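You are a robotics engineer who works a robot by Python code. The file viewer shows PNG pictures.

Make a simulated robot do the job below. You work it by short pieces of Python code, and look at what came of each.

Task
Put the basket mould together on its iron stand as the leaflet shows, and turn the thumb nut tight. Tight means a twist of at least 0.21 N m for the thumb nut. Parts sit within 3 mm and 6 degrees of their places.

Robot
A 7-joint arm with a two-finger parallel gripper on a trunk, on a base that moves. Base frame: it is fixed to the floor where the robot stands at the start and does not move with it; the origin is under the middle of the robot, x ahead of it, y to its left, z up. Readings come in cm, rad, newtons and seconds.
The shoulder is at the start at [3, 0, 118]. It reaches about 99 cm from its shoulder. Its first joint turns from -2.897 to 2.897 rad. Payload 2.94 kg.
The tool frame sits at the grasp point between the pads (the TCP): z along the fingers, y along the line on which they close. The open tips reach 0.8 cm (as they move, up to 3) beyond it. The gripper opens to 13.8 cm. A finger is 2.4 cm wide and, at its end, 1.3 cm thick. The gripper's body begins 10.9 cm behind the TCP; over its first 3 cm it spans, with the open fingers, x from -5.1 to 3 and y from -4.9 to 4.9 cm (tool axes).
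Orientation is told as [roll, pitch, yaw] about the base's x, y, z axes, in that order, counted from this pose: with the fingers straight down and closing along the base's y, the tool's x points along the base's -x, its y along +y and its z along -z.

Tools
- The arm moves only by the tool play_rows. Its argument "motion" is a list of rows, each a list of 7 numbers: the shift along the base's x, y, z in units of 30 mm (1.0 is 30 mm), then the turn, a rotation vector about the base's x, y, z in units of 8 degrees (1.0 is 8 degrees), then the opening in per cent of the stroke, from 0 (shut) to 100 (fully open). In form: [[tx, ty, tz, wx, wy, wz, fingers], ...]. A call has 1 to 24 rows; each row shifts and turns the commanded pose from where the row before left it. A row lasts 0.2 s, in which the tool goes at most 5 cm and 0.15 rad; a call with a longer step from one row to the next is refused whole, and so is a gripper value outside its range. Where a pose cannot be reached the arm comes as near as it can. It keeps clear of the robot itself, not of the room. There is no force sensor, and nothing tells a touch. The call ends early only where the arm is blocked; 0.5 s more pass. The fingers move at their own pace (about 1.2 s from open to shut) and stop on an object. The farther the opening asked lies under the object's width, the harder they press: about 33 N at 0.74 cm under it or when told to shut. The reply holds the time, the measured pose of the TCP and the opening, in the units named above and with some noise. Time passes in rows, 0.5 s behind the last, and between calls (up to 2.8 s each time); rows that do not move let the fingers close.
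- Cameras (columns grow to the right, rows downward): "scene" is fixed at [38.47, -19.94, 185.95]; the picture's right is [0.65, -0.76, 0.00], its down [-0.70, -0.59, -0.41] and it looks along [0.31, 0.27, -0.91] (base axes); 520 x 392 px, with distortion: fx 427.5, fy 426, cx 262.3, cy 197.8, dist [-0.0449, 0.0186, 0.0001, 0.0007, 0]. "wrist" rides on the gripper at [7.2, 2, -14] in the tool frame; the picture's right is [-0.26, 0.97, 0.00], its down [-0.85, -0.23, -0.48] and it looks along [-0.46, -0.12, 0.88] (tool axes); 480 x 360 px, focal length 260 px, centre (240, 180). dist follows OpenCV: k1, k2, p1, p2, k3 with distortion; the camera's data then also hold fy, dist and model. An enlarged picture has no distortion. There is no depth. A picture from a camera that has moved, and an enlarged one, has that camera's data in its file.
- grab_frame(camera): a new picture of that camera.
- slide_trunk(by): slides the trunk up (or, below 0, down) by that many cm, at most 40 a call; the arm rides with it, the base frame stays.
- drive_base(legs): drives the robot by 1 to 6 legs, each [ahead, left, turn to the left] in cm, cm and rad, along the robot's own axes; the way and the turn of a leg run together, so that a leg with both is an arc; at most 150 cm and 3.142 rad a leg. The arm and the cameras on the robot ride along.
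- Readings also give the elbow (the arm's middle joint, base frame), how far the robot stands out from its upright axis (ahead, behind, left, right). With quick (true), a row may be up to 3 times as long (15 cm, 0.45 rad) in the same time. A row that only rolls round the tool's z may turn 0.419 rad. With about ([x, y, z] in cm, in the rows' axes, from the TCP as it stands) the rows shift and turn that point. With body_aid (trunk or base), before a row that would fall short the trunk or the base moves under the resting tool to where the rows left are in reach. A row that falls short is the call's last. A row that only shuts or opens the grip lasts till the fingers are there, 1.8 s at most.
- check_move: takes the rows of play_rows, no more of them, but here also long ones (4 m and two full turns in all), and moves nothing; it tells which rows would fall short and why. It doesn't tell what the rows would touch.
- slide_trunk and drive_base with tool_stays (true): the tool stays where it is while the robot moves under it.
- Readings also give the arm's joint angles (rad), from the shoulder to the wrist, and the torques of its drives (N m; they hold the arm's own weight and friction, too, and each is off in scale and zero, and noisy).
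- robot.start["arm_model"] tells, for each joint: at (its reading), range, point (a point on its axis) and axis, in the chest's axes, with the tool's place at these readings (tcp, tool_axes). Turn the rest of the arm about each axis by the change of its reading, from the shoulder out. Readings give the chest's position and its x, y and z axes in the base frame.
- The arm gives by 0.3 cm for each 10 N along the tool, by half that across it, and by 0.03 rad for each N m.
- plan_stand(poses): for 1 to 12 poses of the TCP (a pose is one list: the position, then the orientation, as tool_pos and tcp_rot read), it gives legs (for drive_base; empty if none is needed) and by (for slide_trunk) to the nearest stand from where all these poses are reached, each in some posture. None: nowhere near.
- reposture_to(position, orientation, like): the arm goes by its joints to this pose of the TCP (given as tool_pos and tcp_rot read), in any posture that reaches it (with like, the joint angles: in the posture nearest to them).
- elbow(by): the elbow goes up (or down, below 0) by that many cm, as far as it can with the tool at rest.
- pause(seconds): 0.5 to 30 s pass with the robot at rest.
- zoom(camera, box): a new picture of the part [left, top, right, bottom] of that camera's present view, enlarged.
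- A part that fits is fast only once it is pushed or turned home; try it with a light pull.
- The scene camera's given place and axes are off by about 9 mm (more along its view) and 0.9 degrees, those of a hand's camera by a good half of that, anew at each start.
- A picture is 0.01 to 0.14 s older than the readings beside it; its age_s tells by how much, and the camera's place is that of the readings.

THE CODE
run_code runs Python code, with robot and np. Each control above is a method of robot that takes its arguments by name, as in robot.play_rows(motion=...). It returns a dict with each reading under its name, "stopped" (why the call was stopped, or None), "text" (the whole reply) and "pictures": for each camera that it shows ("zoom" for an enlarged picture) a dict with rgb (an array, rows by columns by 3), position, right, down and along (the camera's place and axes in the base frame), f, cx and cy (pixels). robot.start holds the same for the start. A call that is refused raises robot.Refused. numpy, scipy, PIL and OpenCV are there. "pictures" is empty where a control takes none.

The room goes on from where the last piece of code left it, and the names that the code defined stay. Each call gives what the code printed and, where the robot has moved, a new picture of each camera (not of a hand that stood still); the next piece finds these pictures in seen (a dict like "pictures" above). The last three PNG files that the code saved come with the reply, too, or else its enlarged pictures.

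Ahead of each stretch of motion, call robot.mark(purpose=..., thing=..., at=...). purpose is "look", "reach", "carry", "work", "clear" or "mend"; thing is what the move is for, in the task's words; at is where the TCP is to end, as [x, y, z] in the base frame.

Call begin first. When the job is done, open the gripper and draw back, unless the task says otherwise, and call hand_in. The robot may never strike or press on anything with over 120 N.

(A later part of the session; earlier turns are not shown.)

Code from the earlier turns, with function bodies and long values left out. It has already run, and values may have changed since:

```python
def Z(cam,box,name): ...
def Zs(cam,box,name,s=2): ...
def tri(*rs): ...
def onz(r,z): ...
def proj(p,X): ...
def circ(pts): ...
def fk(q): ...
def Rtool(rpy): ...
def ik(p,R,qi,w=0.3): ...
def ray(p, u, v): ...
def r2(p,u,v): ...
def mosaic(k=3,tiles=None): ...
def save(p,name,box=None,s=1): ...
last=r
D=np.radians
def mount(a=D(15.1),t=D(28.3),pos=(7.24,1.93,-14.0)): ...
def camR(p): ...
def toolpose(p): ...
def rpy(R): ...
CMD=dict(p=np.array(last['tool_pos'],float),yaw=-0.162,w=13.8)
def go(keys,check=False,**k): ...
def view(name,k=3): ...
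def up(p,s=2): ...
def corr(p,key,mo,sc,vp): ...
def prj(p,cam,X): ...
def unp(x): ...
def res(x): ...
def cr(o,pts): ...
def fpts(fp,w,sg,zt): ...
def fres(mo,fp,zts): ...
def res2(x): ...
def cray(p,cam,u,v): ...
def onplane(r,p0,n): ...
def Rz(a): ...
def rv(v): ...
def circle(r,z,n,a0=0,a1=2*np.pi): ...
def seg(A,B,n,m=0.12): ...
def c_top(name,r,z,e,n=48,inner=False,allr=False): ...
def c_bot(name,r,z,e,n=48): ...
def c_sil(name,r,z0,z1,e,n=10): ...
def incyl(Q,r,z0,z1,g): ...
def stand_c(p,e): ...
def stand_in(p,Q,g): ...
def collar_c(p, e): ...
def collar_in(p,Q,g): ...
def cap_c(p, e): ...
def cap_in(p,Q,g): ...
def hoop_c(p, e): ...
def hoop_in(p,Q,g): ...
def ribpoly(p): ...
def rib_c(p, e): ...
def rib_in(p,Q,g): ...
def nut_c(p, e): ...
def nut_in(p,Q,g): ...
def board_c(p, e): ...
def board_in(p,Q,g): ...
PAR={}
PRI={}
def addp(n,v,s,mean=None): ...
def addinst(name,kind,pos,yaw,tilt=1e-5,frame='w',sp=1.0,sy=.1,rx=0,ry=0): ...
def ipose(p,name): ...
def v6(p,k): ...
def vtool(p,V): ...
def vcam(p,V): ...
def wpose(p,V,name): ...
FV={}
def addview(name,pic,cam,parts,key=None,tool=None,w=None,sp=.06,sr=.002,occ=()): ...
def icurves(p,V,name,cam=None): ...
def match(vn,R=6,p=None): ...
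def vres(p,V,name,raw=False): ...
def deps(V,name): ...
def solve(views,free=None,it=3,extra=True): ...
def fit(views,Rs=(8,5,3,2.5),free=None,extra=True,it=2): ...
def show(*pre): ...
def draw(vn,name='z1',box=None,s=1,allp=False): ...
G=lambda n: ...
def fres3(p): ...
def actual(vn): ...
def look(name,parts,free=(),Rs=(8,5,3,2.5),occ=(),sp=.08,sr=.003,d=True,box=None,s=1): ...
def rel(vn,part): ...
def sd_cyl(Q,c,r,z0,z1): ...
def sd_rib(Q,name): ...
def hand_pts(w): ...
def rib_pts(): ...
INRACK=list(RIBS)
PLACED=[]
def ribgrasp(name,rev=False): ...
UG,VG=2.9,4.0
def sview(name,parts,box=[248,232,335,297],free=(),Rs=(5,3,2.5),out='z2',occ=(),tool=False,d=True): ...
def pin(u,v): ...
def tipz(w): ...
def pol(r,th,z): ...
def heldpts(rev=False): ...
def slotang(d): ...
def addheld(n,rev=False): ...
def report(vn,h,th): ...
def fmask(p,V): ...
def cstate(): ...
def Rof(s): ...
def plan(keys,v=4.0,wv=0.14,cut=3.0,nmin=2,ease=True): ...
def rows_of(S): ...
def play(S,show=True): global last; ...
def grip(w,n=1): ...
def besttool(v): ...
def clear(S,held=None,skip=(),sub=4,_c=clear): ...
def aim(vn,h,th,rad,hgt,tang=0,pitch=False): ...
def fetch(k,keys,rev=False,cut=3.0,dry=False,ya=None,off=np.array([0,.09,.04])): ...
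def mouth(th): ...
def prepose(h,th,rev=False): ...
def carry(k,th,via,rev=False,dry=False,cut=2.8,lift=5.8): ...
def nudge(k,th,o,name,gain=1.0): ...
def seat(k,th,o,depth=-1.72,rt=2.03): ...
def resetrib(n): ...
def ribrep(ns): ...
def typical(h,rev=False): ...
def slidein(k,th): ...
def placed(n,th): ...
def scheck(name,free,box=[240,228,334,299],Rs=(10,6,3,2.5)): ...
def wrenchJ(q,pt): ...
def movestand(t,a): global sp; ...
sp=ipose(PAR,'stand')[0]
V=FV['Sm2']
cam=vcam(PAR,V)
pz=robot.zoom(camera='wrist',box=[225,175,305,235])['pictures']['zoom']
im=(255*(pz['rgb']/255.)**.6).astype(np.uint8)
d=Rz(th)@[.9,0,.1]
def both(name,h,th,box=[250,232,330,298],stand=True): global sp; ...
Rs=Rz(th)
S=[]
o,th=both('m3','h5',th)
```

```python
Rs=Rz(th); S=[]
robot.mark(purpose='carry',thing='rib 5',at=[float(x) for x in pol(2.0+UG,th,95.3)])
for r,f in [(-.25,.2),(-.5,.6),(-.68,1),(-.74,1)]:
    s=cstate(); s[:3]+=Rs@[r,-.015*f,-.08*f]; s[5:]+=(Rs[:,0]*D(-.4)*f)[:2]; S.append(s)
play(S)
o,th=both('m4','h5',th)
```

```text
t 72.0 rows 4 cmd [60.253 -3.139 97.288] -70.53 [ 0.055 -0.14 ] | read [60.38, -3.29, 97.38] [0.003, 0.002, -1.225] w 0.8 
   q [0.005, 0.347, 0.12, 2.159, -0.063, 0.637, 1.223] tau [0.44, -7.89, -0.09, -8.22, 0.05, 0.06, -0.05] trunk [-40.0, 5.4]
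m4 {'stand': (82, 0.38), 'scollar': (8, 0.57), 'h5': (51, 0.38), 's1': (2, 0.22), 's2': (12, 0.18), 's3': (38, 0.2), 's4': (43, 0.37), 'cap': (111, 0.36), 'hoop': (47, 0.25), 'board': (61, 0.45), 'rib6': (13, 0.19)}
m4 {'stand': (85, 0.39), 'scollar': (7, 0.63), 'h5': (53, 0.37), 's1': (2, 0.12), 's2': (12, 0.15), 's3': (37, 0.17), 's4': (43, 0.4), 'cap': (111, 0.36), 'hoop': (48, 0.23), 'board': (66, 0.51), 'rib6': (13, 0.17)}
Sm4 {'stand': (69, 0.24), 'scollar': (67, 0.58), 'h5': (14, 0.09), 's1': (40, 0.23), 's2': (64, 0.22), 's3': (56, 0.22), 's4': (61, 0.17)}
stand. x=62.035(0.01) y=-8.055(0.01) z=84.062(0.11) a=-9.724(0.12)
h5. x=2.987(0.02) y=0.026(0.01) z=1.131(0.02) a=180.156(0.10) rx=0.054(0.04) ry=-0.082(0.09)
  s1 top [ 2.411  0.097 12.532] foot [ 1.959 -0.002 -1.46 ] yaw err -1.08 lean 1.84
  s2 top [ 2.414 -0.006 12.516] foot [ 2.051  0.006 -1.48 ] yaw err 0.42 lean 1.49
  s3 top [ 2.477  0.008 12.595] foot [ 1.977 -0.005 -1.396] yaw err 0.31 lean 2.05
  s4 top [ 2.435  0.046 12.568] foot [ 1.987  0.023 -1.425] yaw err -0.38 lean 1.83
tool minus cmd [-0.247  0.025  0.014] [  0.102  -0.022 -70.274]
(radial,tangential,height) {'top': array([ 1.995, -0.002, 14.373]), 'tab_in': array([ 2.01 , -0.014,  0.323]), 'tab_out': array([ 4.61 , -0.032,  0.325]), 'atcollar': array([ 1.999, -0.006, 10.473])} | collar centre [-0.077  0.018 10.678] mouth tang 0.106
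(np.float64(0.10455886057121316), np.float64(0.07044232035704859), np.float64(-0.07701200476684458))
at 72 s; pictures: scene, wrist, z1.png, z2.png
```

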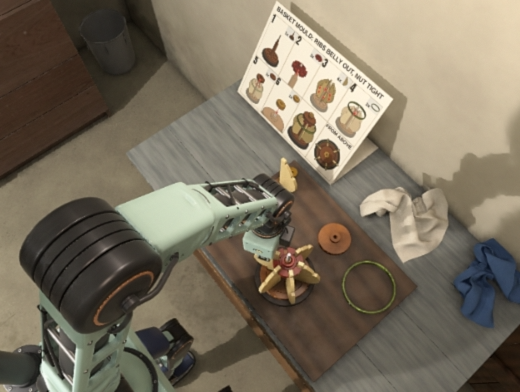

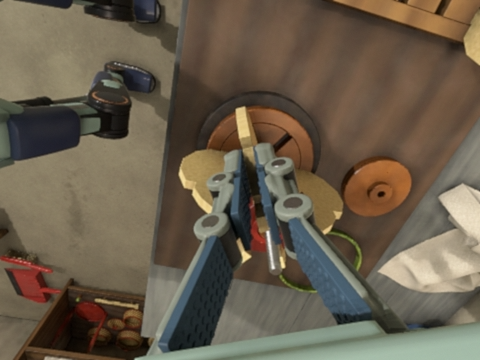

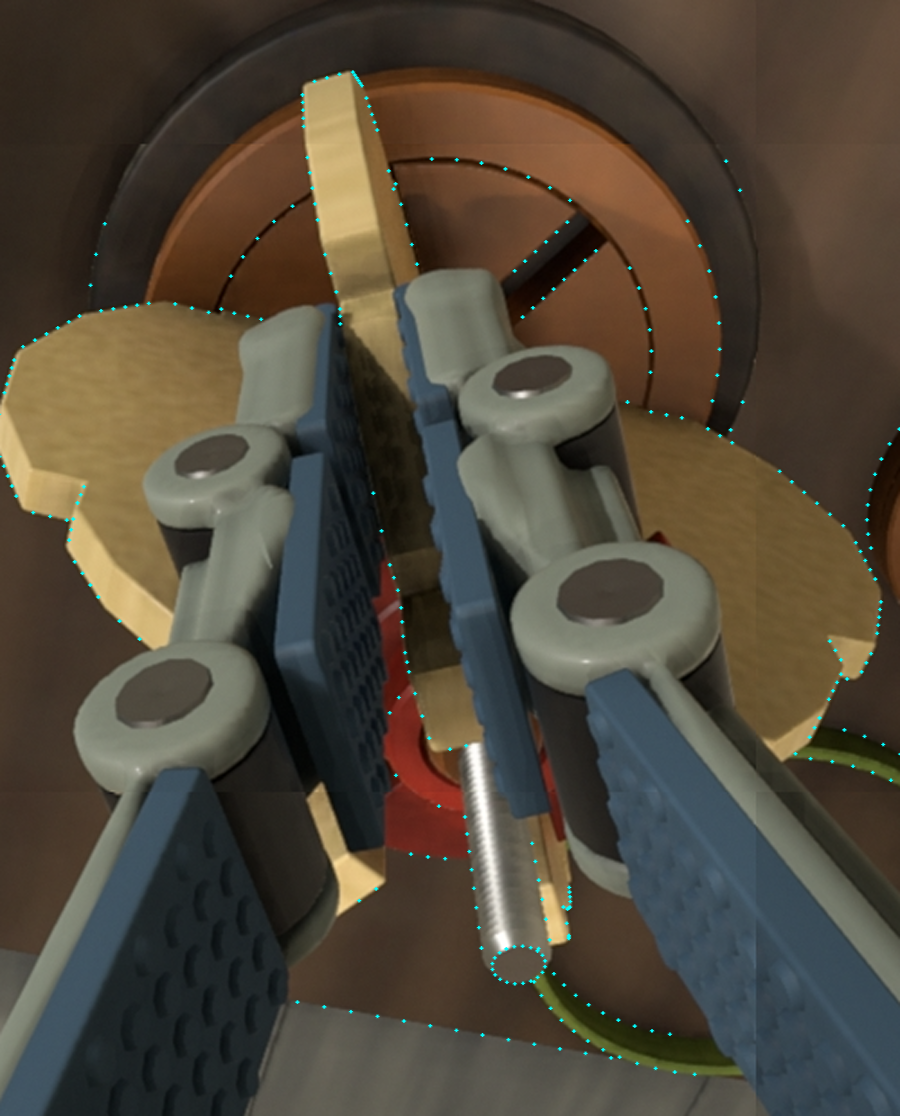

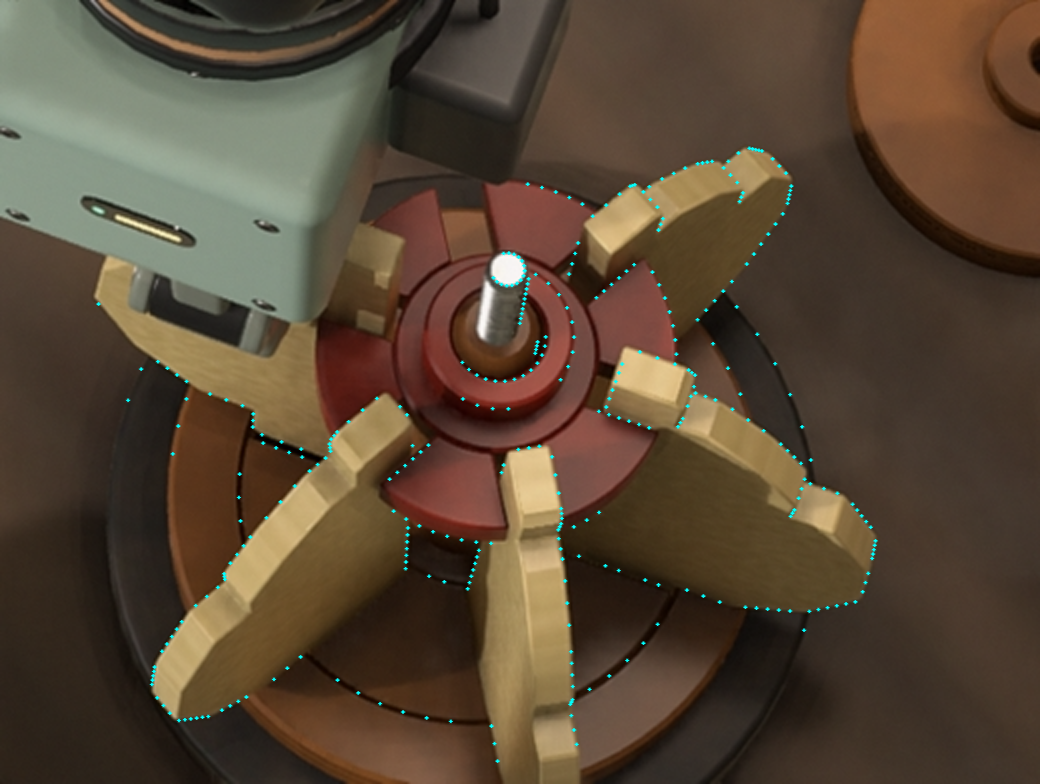

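```python
o['tab_in'][1]=o['tab_out'][1]=-.012
o=seat(5,th,o,rt=2.02)
```

```text
t 73.4 rows 6 cmd [60.238 -3.133 95.245] -70.53 [ 0.055 -0.14 ] | read [60.34, -3.08, 95.47] [0.003, 0.002, -1.225] w 0.8 
   q [0.023, 0.391, 0.143, 2.168, -0.094, 0.586, 1.251] tau [0.31, -7.18, -0.22, -6.33, -0.06, -0.28, 0.06] trunk [-40.0, 5.4]
q5b {'stand': (94, 0.45), 'scollar': (20, 0.61), 'h5': (45, 0.15), 'cap': (110, 0.3), 'hoop': (38, 0.22), 'board': (58, 0.47), 's1': (5, 0.34), 's2': (16, 0.27), 's3': (35, 0.23), 's4': (41, 0.38)}
h5. x=2.990(0.02) y=-0.007(0.01) z=1.147(0.02) a=180.013(0.14) rx=-0.097(0.07) ry=-0.121(0.11)
tool [60.307 -3.326 95.381] [  0.084  -0.021 -70.242] minus cmd [ 0.069 -0.193  0.136] 0.28
(radial,tangential,height) {'top': array([ 2.046,  0.018, 12.467]), 'tab_in': array([ 2.071, -0.026, -1.583]), 'tab_out': array([ 4.67 , -0.049, -1.579]), 'atcollar': array([2.053, 0.006, 8.567])} | collar centre [-0.077  0.018 10.678] mouth tang 0.106
at 73 s; pictures: scene, wrist, z1.png
```

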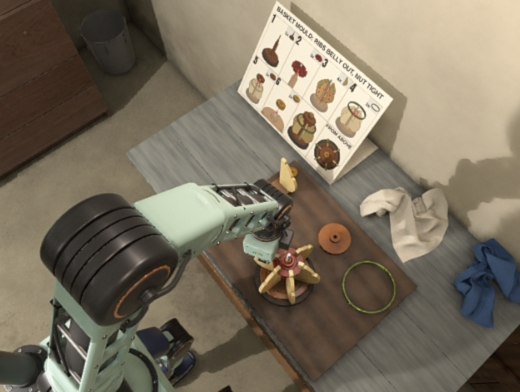

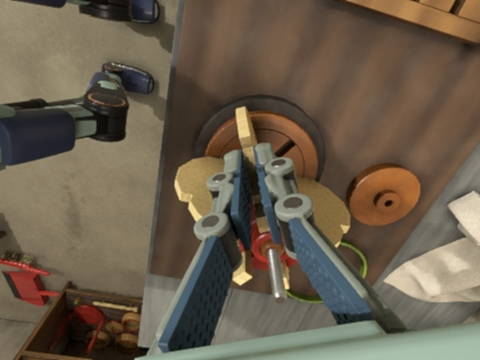

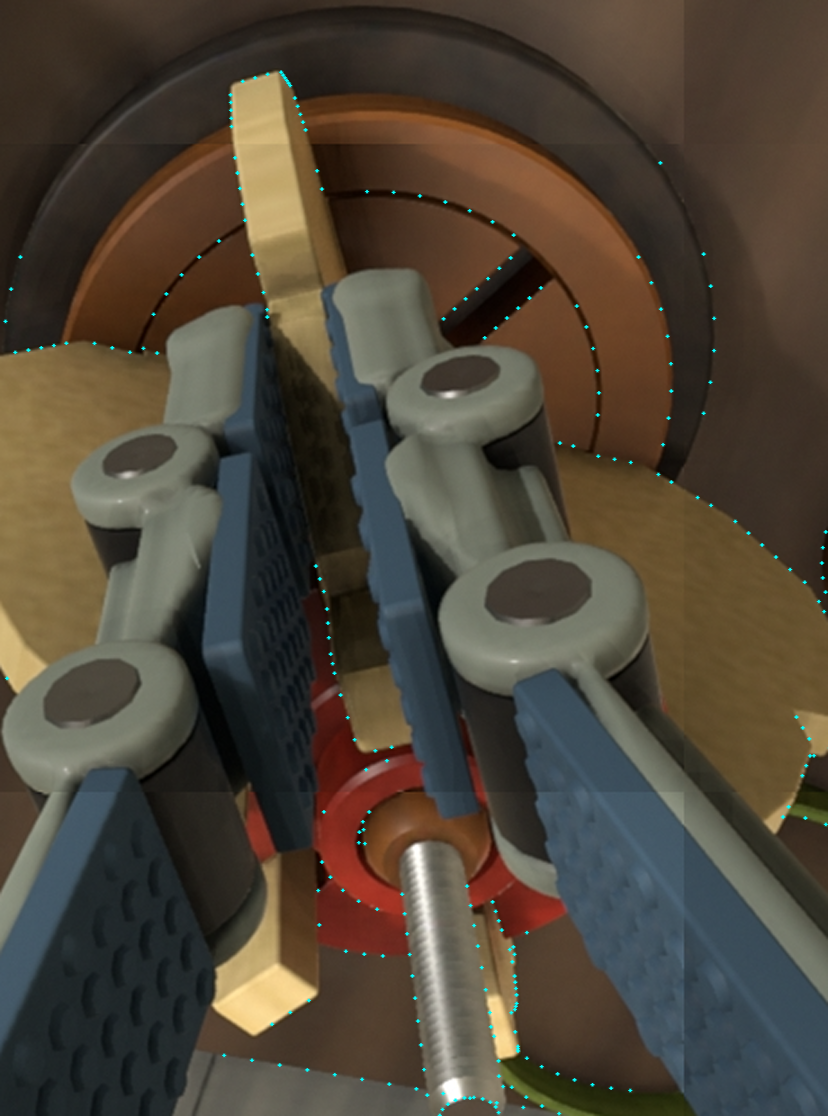

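```python
placed('s5',th)
keys=[(np.r_[CMD['p'][:2],104.3],CMD['yaw'],1.8),(np.array([71,2.5,104.0]),D(-86),1.8)]
of=np.array([.05,-.15,0]); print(np.degrees(ribgrasp('rib6',True)[1]))
fetch(6,keys,rev=True,dry=True,cut=[2.5,4,2.5])
addinst('nut','nut',[85.7,9.2,82.1],0,sp=.6,sy=1)
for vn in ('p2','p3','r5g','drive'): FV[vn]['parts0']=FV[vn]['parts']
print(tri(*[cray(FV[v]['pic'],vcam(PAR,FV[v]),*q) for v,q in dict(p2=(291.5,771.5),p3=(37.5,120.5),r5g=(555,519.5),drive=(769.5,722.5)).items()]))
```

```text
-100.27780062620533
12 [(0.5, 's5'), (0.5, 's5'), (1.6, 's5'), (3.8, 's5'), (5.1, 's5'), (7.8, 's5'), (7.0, 'rib6'), (4.6, 'rib6'), (2.8, 'rib6'), (0.6, 'rib6'), (0.5, 'rib6'), (0.5, 'rib6')]
(array([85.827,  9.006, 82.289]), [0.02, 0.04, 0.03, 0.06])
at 73 s; pictures: none, as the robot has not moved
```

```python
fetch(6,keys,rev=True,cut=[2.5,4,2.5],off=of)
scheck('Sc5',PLACED,box=[243,230,335,305])
```

```text
t 74.0 rows 1 cmd [60.238 -3.133 95.245] -70.53 [ 0.055 -0.14 ] | read [60.25, -3.29, 95.45] [0.005, 0.002, -1.225] w 1.8 
   q [0.023, 0.393, 0.143, 2.169, -0.094, 0.581, 1.251] tau [0.63, -8.09, 0.07, -7.28, 0.05, -0.02, -0.04] trunk [-40.0, 5.4]
t 76.9 rows 12 cmd [81.03   6.878 93.798] -100.28 [0. 0.] | read [81.12, 6.89, 93.99] [0.0, -0.002, -1.751] w 1.8 
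   q [-0.253, 0.869, 0.063, 1.316, -0.063, 0.96, 1.92] tau [0.73, -14.02, 0.42, -9.35, 0.02, -0.16, -0.02] trunk [-40.0, 5.4]
t 77.7 rows 1 cmd [81.03   6.878 93.798] -100.28 [0. 0.] | read [81.12, 6.89, 93.98] [0.001, -0.002, -1.751] w 0.79 
   q [-0.253, 0.867, 0.063, 1.316, -0.063, 0.958, 1.92] tau [0.43, -13.87, 0.53, -10.07, 0.05, -0.02, -0.05] trunk [-40.0, 5.4]
r6g {'stand': (48, 0.86), 'h6': (35, 0.15), 'cap': (64, 0.38), 'board': (38, 0.27)}
h6. x=-2.991(0.06) y=0.027(0.03) z=1.175(0.13) a=-0.077(0.26) rx=-0.063(0.09) ry=0.462(0.16)
tool [81.087  6.704 93.927] [  -0.059   -0.269 -100.354] minus cmd [ 0.057 -0.173  0.129] -0.08
gripped [81.654  9.647 95.088] [  -0.122    0.193 -100.432] was [81.597  9.581 94.956]
expected in hand [-2.917 -0.016  1.042] [0.059 0.269 0.153]
Sc5 {'stand': (101, 0.22), 'scollar': (104, 0.51), 's1': (59, 0.27), 's2': (64, 0.31), 's3': (56, 0.25), 's4': (62, 0.14), 's5': (29, 0.37)}
scollar. x=62.033(0.01) y=-8.127(0.01) z=94.771(0.02) a=-8.516(0.15) rx=0.022(0.10) ry=0.003(0.10)
Sc5 {'stand': (98, 0.21), 'scollar': (102, 0.49), 's1': (59, 0.18), 's2': (64, 0.22), 's3': (54, 0.18), 's4': (62, 0.13), 's5': (59, 0.16)}
  s1 top [ 2.41   0.077 12.494] foot [ 1.965 -0.006 -1.499] yaw err -0.8 lean 1.81
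  s2 top [ 2.419 -0.015 12.508] foot [ 2.057  0.003 -1.487] yaw err 0.36 lean 1.48
  s3 top [ 2.403  0.029 12.503] foot [ 2.078 -0.008 -1.493] yaw err 0.4 lean 1.33
  s4 top [ 2.431  0.026 12.504] foot [ 1.972  0.023 -1.489] yaw err -0.4 lean 1.88
  s5 top [ 2.418 -0.015 12.5  ] foot [ 2.058 -0.008 -1.495] yaw err -0.62 lean 1.47
collar [-0.002 -0.072 10.709] 1.208663030813795
at 78 s; pictures: scene, wrist, z1.png, z2.png
```

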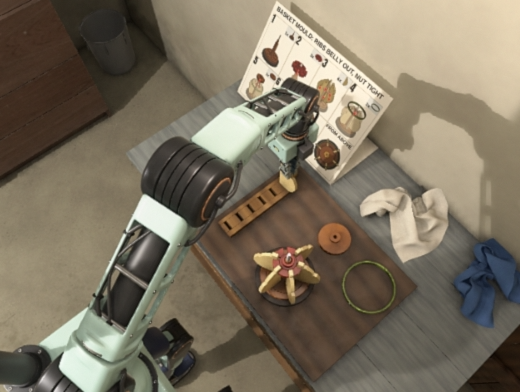

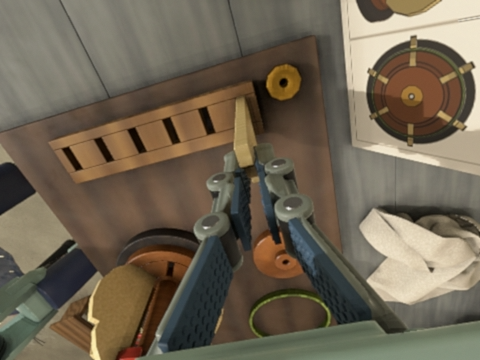

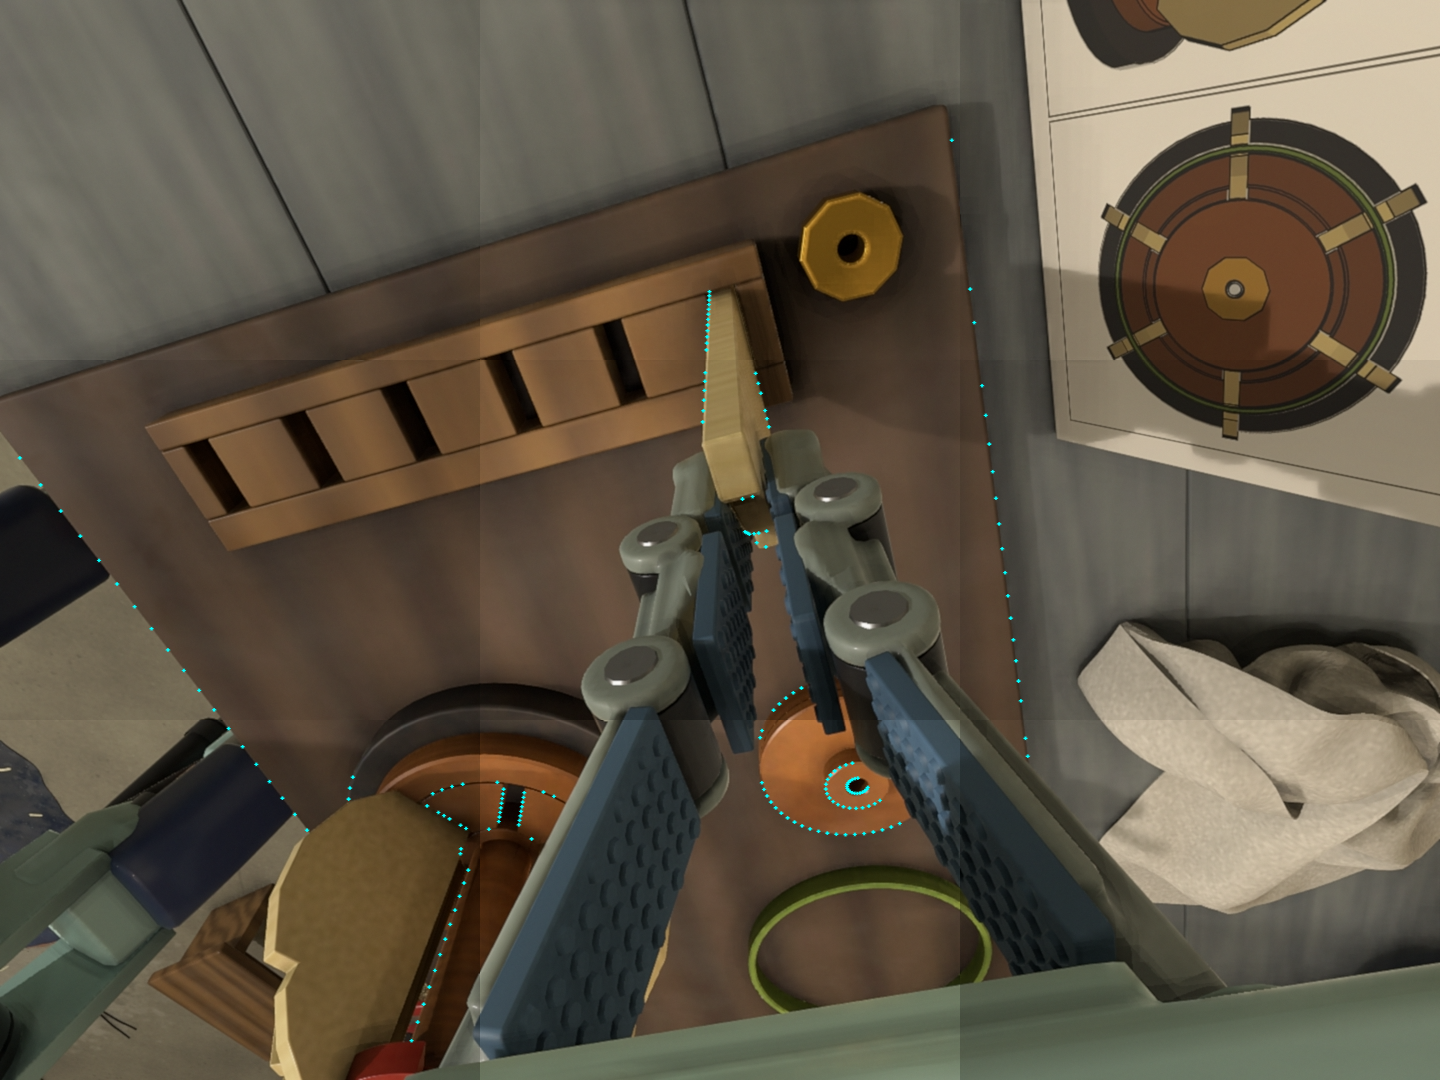

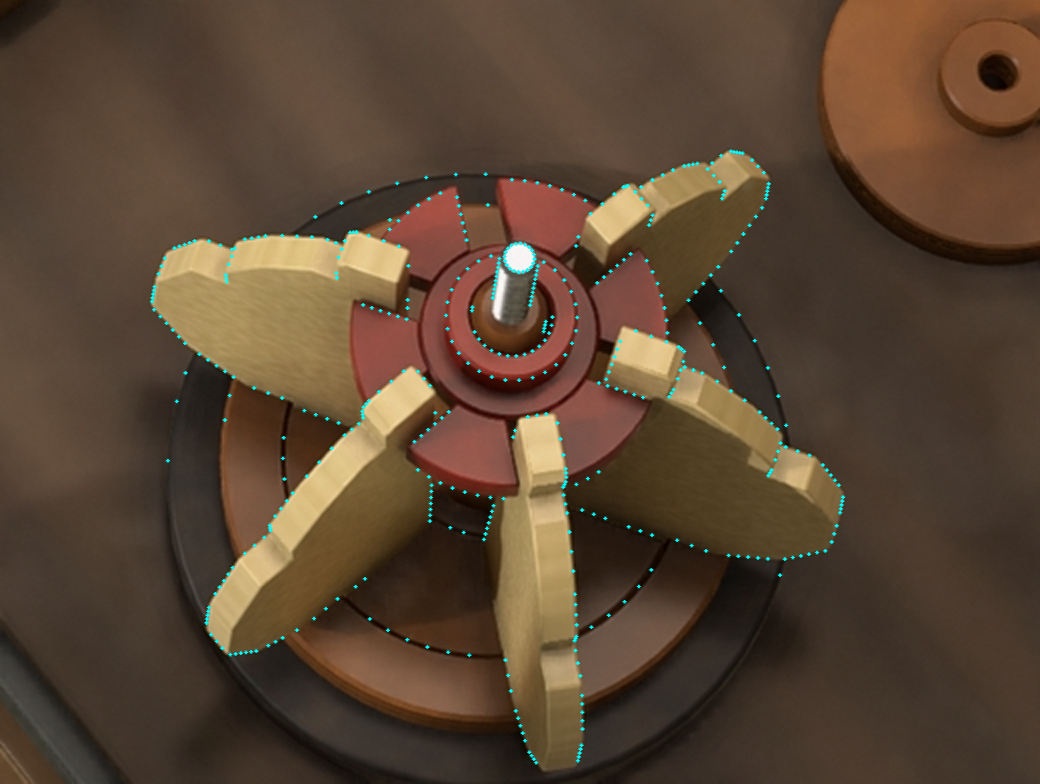

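```python
for k_ in ('x','z','ry'): PAR['h6.'+k_]=PRI['h6.'+k_][0]
th=slotang(50); g=CMD['p'].copy()
via=[(np.array([77.5,4.8,99.4]),D(-80),0),(pol(11,D(50),99.2),D(15),0)]
carry(6,th,via,rev=True,dry=True); print(mouth(th))
```

```text
22 50.352520617208576 [(0.0, 'rack'), (1.0, 'rack'), (3.6, 'rack'), (4.2, 'rack'), (4.2, 'rack'), (4.1, 'rack'), (4.1, 'rack'), (4.1, 'rack'), (4.3, 'rack'), (4.6, 'rack'), (5.0, 'rack'), (5.5, 'board'), (5.5, 'board'), (5.0, 'base'), (4.3, 'base'), (3.4, 'base'), (2.7, 'base'), (2.1, 'base'), (1.8, 'base'), (1.6, 'base'), (1.2, 'collar'), (0.6, 'collar')] every row is in reach
(np.float64(0.025083430941162166), np.float64(-0.0023402633241225157), np.float64(-0.05636259582577278))
at 78 s; pictures: scene, wrist
```

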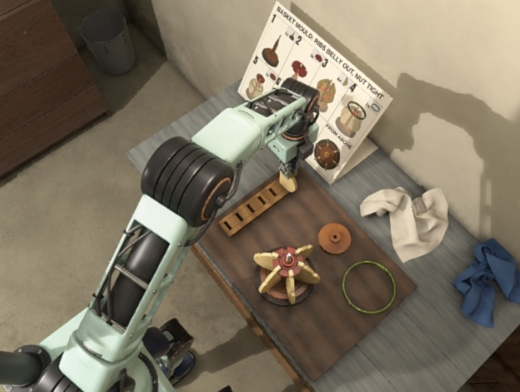

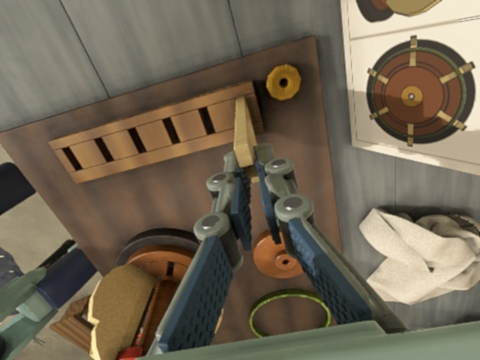

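```python
carry(6,th,via,rev=True); print(mouth(th)); draw('p6','z2',(560,120,960,600),2.5)
```

```text
t 82.5 rows 22 cmd [66.4   -2.798 97.589] 50.35 [0.04  0.049] | read [66.41, -2.78, 97.64] [0.005, -0.001, 0.883] w 0.79 
   q [0.429, 0.564, 0.686, 1.943, -0.485, 0.808, -0.52] tau [0.24, -9.1, 3.04, -8.51, 0.02, 0.15, 0.01] trunk [-40.0, 5.4]
p6 {'stand': (91, 0.48), 'scollar': (83, 1.13), 'h6': (37, 0.29), 'cap': (104, 0.37), 'hoop': (56, 0.34), 'board': (67, 0.76), 's1': (9, 1.18), 's2': (49, 0.47), 's3': (42, 0.64), 's4': (32, 0.44), 's5': (54, 0.34)}
h6. x=-2.932(0.01) y=0.009(0.01) z=1.044(0.03) a=0.230(0.21) rx=-0.031(0.08) ry=0.326(0.08)
tool [66.442 -2.833 97.571] [ 0.041 -0.103 50.547] minus cmd [ 0.042 -0.034 -0.018] 0.19
(radial,tangential,height) {'top': array([ 3.9  , -0.057, 14.548]), 'tab_in': array([ 3.845, -0.055,  0.498]), 'tab_out': array([ 6.445, -0.032,  0.488]), 'atcollar': array([ 3.885, -0.056, 10.648])} | collar centre [-0.056 -0.045 10.709] mouth tang 0.026
(np.float64(0.025083430941162166), np.float64(-0.0023402633241225157), np.float64(-0.05636259582577278))
at 83 s; pictures: scene, wrist, z1.png, z2.png
```

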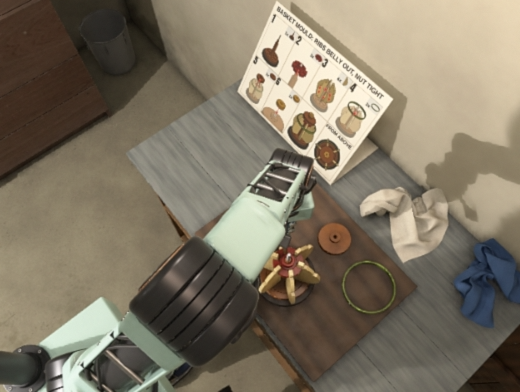

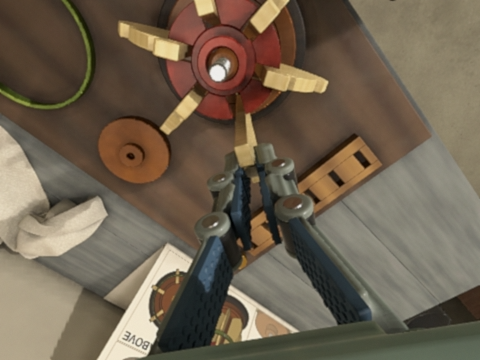

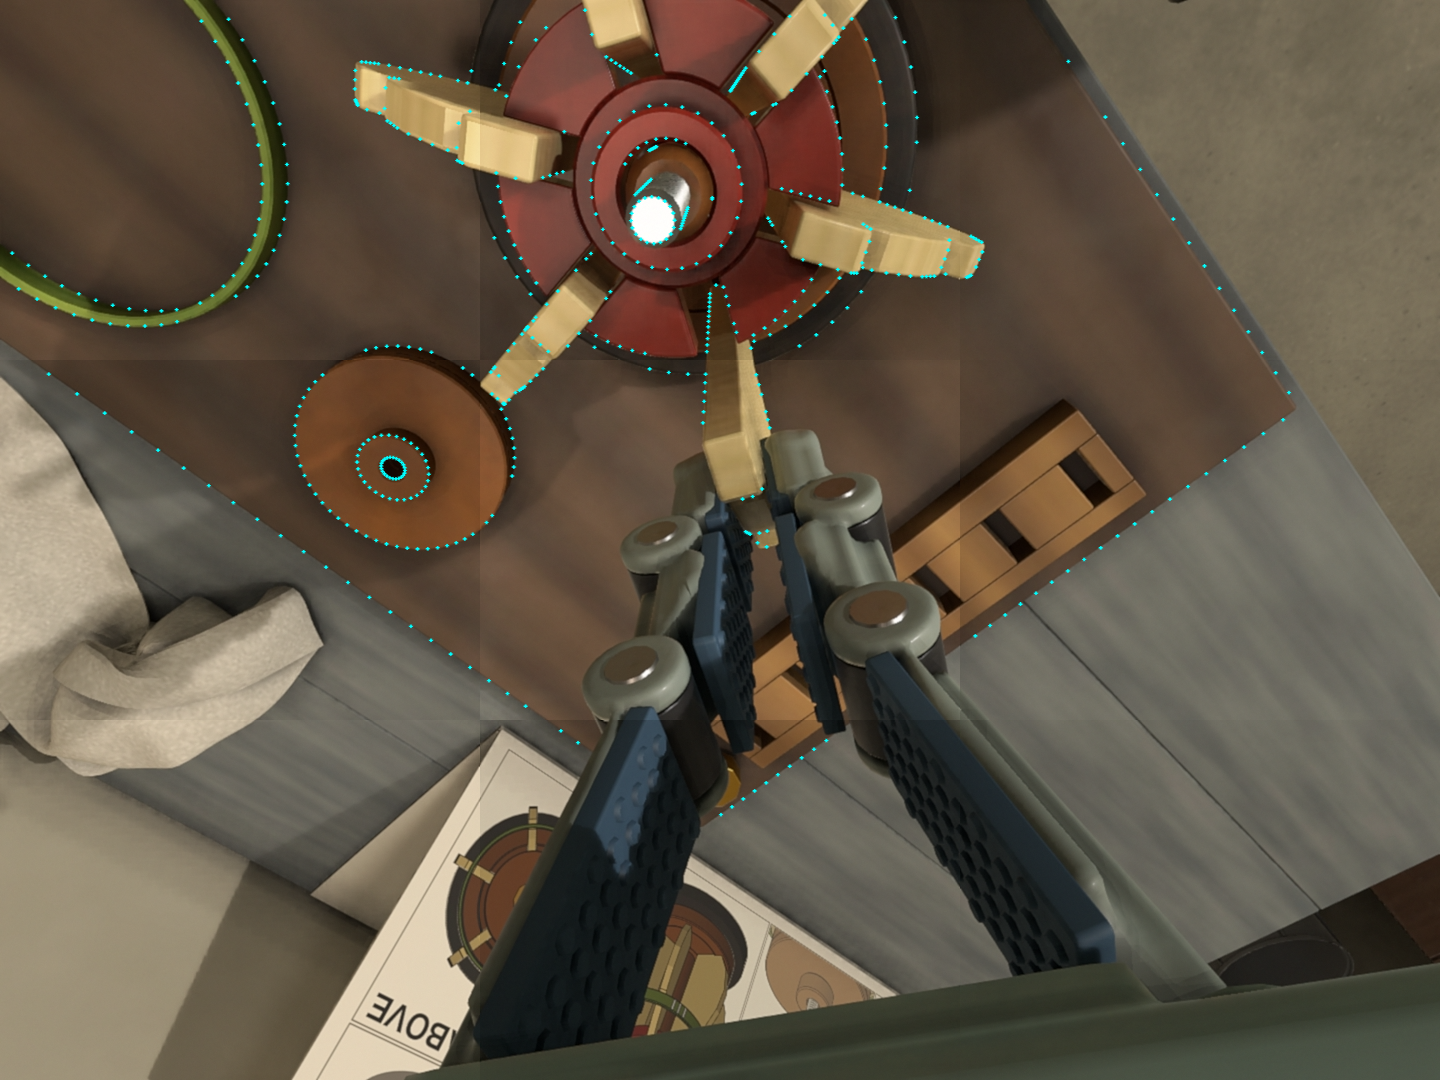

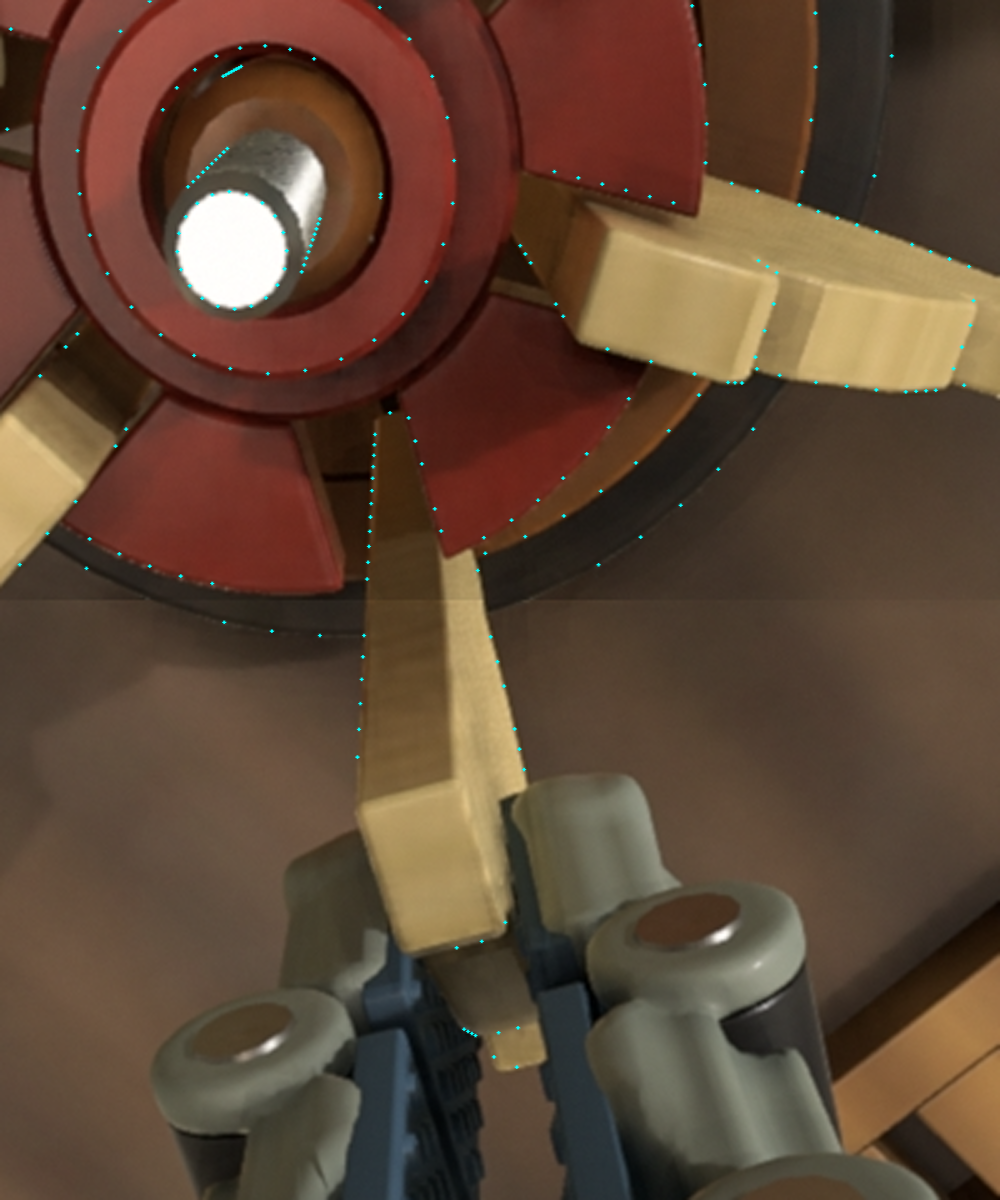

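```python
fit(['p6'],Rs=(4,2.5,2.5),free=['Tp6.','h6.','scollar.']+[n+'.' for n in PLACED],extra=False); show('scollar.','h6.'); ribrep(PLACED)
o=report('p6','h6',th)[0]; print(mouth(th))
V=FV['p6']; cam=vcam(PAR,V); Rs=Rz(th)
for nm,q in dict(left_out=(335,590),left_in=(293,423),right_out=(446,557),right_in=(402,393)).items():
    print(nm,(onz(cray(V['pic'],cam,560+(q[0]+.5)/2.5,120+(q[1]+.5)/2.5),94.77)-sp)@Rs)
pz=robot.zoom(camera='wrist',box=[200,80,280,140])['pictures']['zoom']; im=(255*(pz['rgb']/255.)**.6).astype(np.uint8); save(im,'z1',s=2.5)
```

```text
p6 {'stand': (87, 0.36), 'scollar': (80, 0.5), 'h6': (36, 0.26), 'cap': (104, 0.31), 'hoop': (56, 0.24), 'board': (67, 0.58), 's1': (11, 0.45), 's2': (50, 0.25), 's3': (42, 0.44), 's4': (35, 0.16), 's5': (54, 0.32)}
scollar. x=62.049(0.01) y=-8.097(0.01) z=94.768(0.02) a=-8.838(0.15) rx=0.003(0.10) ry=-0.021(0.10)
h6. x=-2.931(0.01) y=0.000(0.02) z=1.040(0.03) a=0.247(0.21) rx=0.012(0.09) ry=0.328(0.08)
  s1 top [ 2.389  0.07  12.501] foot [ 2.203  0.083 -1.498] yaw err -0.47 lean 0.76
  s2 top [ 2.394  0.009 12.469] foot [ 2.091 -0.022 -1.527] yaw err 0.31 lean 1.24
  s3 top [ 2.395  0.012 12.568] foot [ 2.073  0.146 -1.427] yaw err -0.23 lean 1.32
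  s4 top [ 2.458  0.032 12.537] foot [ 1.925  0.029 -1.453] yaw err -0.76 lean 2.18
  s5 top [ 2.412 -0.026 12.532] foot [ 2.068 -0.007 -1.463] yaw err -0.53 lean 1.41
(radial,tangential,height) {'top': array([ 3.901, -0.069, 14.568]), 'tab_in': array([ 3.843, -0.049,  0.518]), 'tab_out': array([ 6.443, -0.027,  0.507]), 'atcollar': array([ 3.885, -0.064, 10.668])} | collar centre [-0.023 -0.037 10.706] mouth tang 0.015
(np.float64(0.013945632466824037), np.float64(-0.006168386374306889), np.float64(-0.023133139737152628))
left_out [ 3.33  -0.542 10.708]
left_in [ 1.88  -0.483 10.708]
right_out [ 3.309  0.465 10.708]
right_in [ 1.89   0.461 10.708]
at 83 s; pictures: z1.png
```

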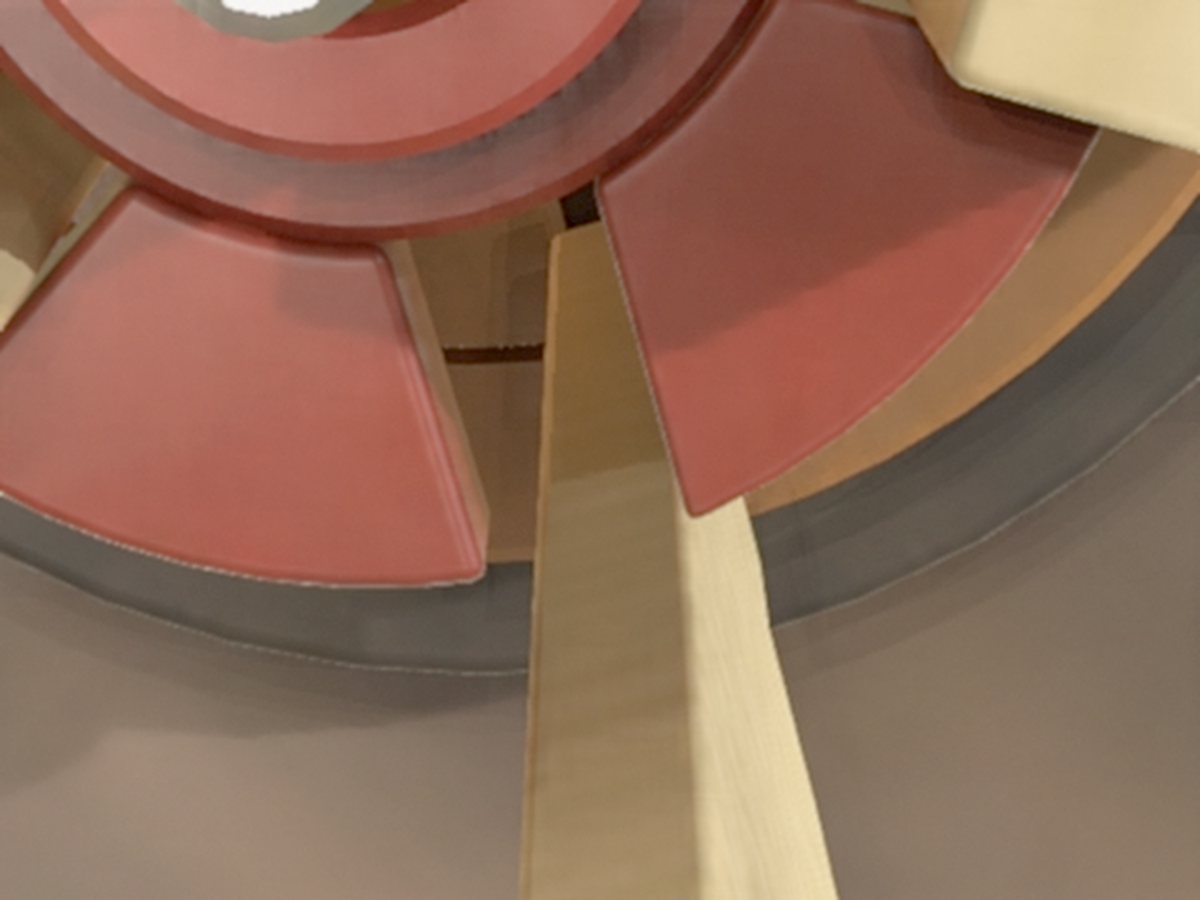

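```python
Rs=Rz(th); s0=cstate(); tau0=np.array(last['joint torques'])
def st(r,tt,z): s=s0.copy(); s[:3]+=Rs@[r-o['tab_in'][0],tt,z-o['tab_in'][2]]; return s
play([st(3.6,.045,.5),st(3.3,.045,.47),st(3.0,.045,.44),st(2.8,.045,.42)])
dt=np.array(last['joint torques'])-tau0; print(dt)
if abs(dt[4])<.35 and abs(dt[5])<.45 and abs(dt[3])<1.5:
    play([st(2.45,.042,.36),st(2.15,.04,.32),st(2.02,.04,.3)])
look('q6a',['stand','scollar','h6','cap','hoop','board']+PLACED,['h6'],box=(400,0,1040,600),s=1.8); o=report('q6a','h6',th)[0]
```

```text
t 83.5 rows 4 cmd [65.699 -3.572 97.492] 50.35 [0.04  0.049] | read [65.84, -3.43, 97.62] [-0.001, -0.004, 0.884] w 0.79 
   q [0.452, 0.55, 0.688, 1.965, -0.482, 0.791, -0.538] tau [2.29, -8.51, 1.26, -5.36, -0.16, 1.22, -0.05] trunk [-40.0, 5.4]
[ 2.05  0.59 -1.78  3.15 -0.18  1.07 -0.06]
q6a {'stand': (76, 0.58), 'scollar': (69, 1.19), 'h6': (24, 0.28), 'cap': (97, 0.6), 'hoop': (61, 0.33), 'board': (62, 0.3), 's1': (9, 1.15), 's2': (33, 0.76), 's3': (21, 0.43), 's4': (34, 0.28), 's5': (43, 0.54)}
h6. x=-2.931(0.02) y=0.004(0.02) z=1.038(0.03) a=0.157(0.24) rx=0.021(0.11) ry=0.317(0.11)
tool [65.909 -3.474 97.524] [-0.162 -0.519 50.539] minus cmd [0.21  0.098 0.032] 0.19
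(radial,tangential,height) {'top': array([ 3.059, -0.058, 14.473]), 'tab_in': array([ 3.108, -0.092,  0.423]), 'tab_out': array([ 5.708, -0.073,  0.432]), 'atcollar': array([ 3.073, -0.067, 10.573])} | collar centre [-0.023 -0.037 10.706] mouth tang 0.015
at 84 s; pictures: scene, wrist, z1.png
```

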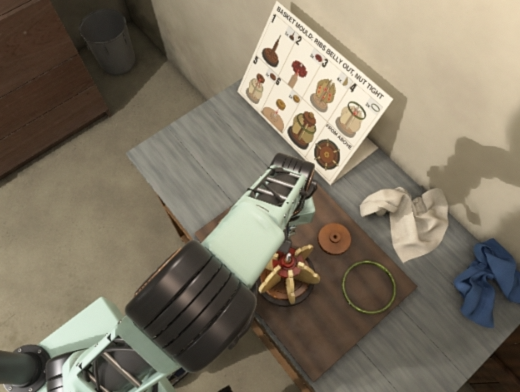

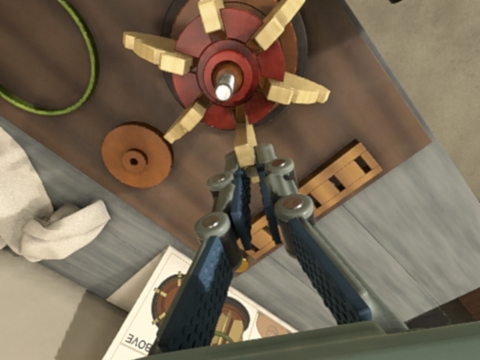

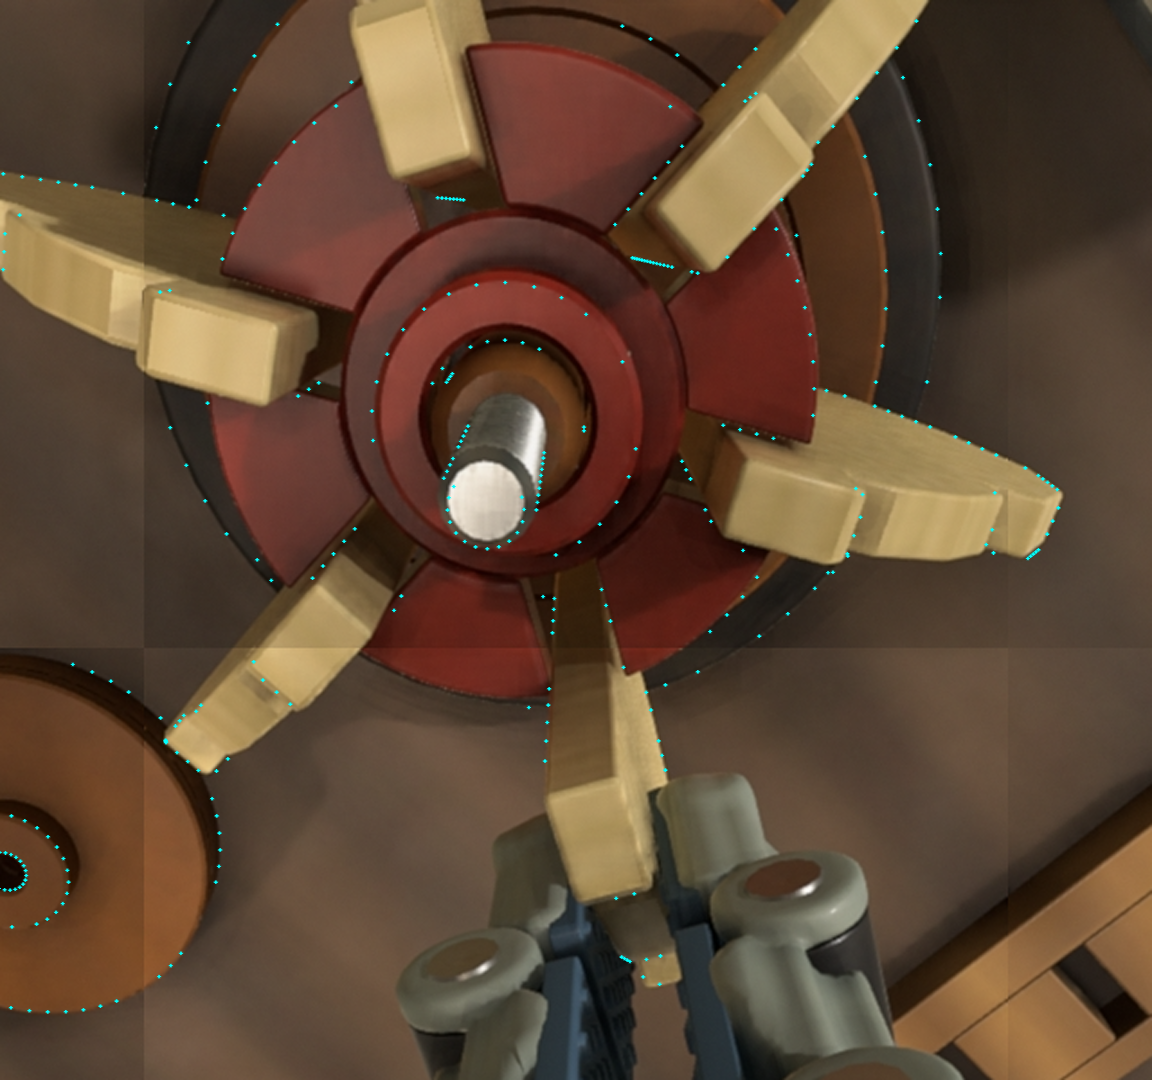

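```python
addinst('stand2','stand',sp,PAR['stand.a'],sp=.3,tilt=D(1)); PRI['stand2.z']=(sp[2],.03)
FV['q6a']['parts']=['stand2','scollar','h6','cap','hoop','board']+PLACED
PRI['scollar.x']=(PAR['scollar.x'],.3); PRI['scollar.y']=(PAR['scollar.y'],.3)
fit(['q6a'],Rs=(10,6,4,2.5,2.5),free=['Tq6a.','h6.','scollar.','stand2.']+[n+'.' for n in PLACED],extra=False); show('stand2.','scollar.','h6.'); print((ipose(PAR,'stand2')[0]-sp)@Rz(th))
o=report('q6a','h6',th)[0]; print(mouth(th))
pz=robot.zoom(camera='wrist',box=[200,90,280,150])['pictures']['zoom']; im=(255*(pz['rgb']/255.)**.6).astype(np.uint8); save(im,'z1',s=2.5)
draw('q6a','z2',(560,120,860,520),3)
t,R=wpose(PAR,FV['q6a'],'h6'); J=wrenchJ(np.array(last['joint angles']),t+R@[0,0,-4.2])[:,:3]; w=1/np.array([.4,.5,.4,.4,.1,.1,.06]); print('force',np.linalg.lstsq(-J*w[:,None],dt*w,rcond=None)[0]@Rz(th))
```

```text
q6a {'stand2': (82, 0.36), 'scollar': (100, 0.68), 'h6': (25, 0.3), 'cap': (99, 0.33), 'hoop': (62, 0.26), 'board': (68, 0.12), 's1': (21, 0.12), 's2': (50, 0.27), 's3': (44, 0.31), 's4': (37, 0.12), 's5': (52, 0.28)}
stand2. x=61.987(0.02) y=-8.035(0.02) z=84.079(0.02) a=-9.166(0.49) rx=0.053(0.08) ry=0.008(0.08)
scollar. x=61.974(0.02) y=-8.067(0.03) z=94.763(0.02) a=-9.329(0.10) rx=-0.012(0.10) ry=0.012(0.10)
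h6. x=-2.931(0.02) y=0.006(0.02) z=1.038(0.03) a=0.195(0.24) rx=0.000(0.11) ry=0.315(0.11)
[-0.016  0.05   0.017]
(radial,tangential,height) {'top': array([ 3.078, -0.025, 14.547]), 'tab_in': array([ 3.079, -0.055,  0.497]), 'tab_out': array([ 5.679, -0.032,  0.497]), 'atcollar': array([ 3.078, -0.033, 10.647])} | collar centre [-0.048  0.04  10.701] mouth tang 0.063
(np.float64(0.06258957013228433), np.float64(0.05361701840829094), np.float64(-0.04796684128640264))
force [ 4.135 -0.863  3.301]
at 84 s; pictures: z1.png, z2.png
```

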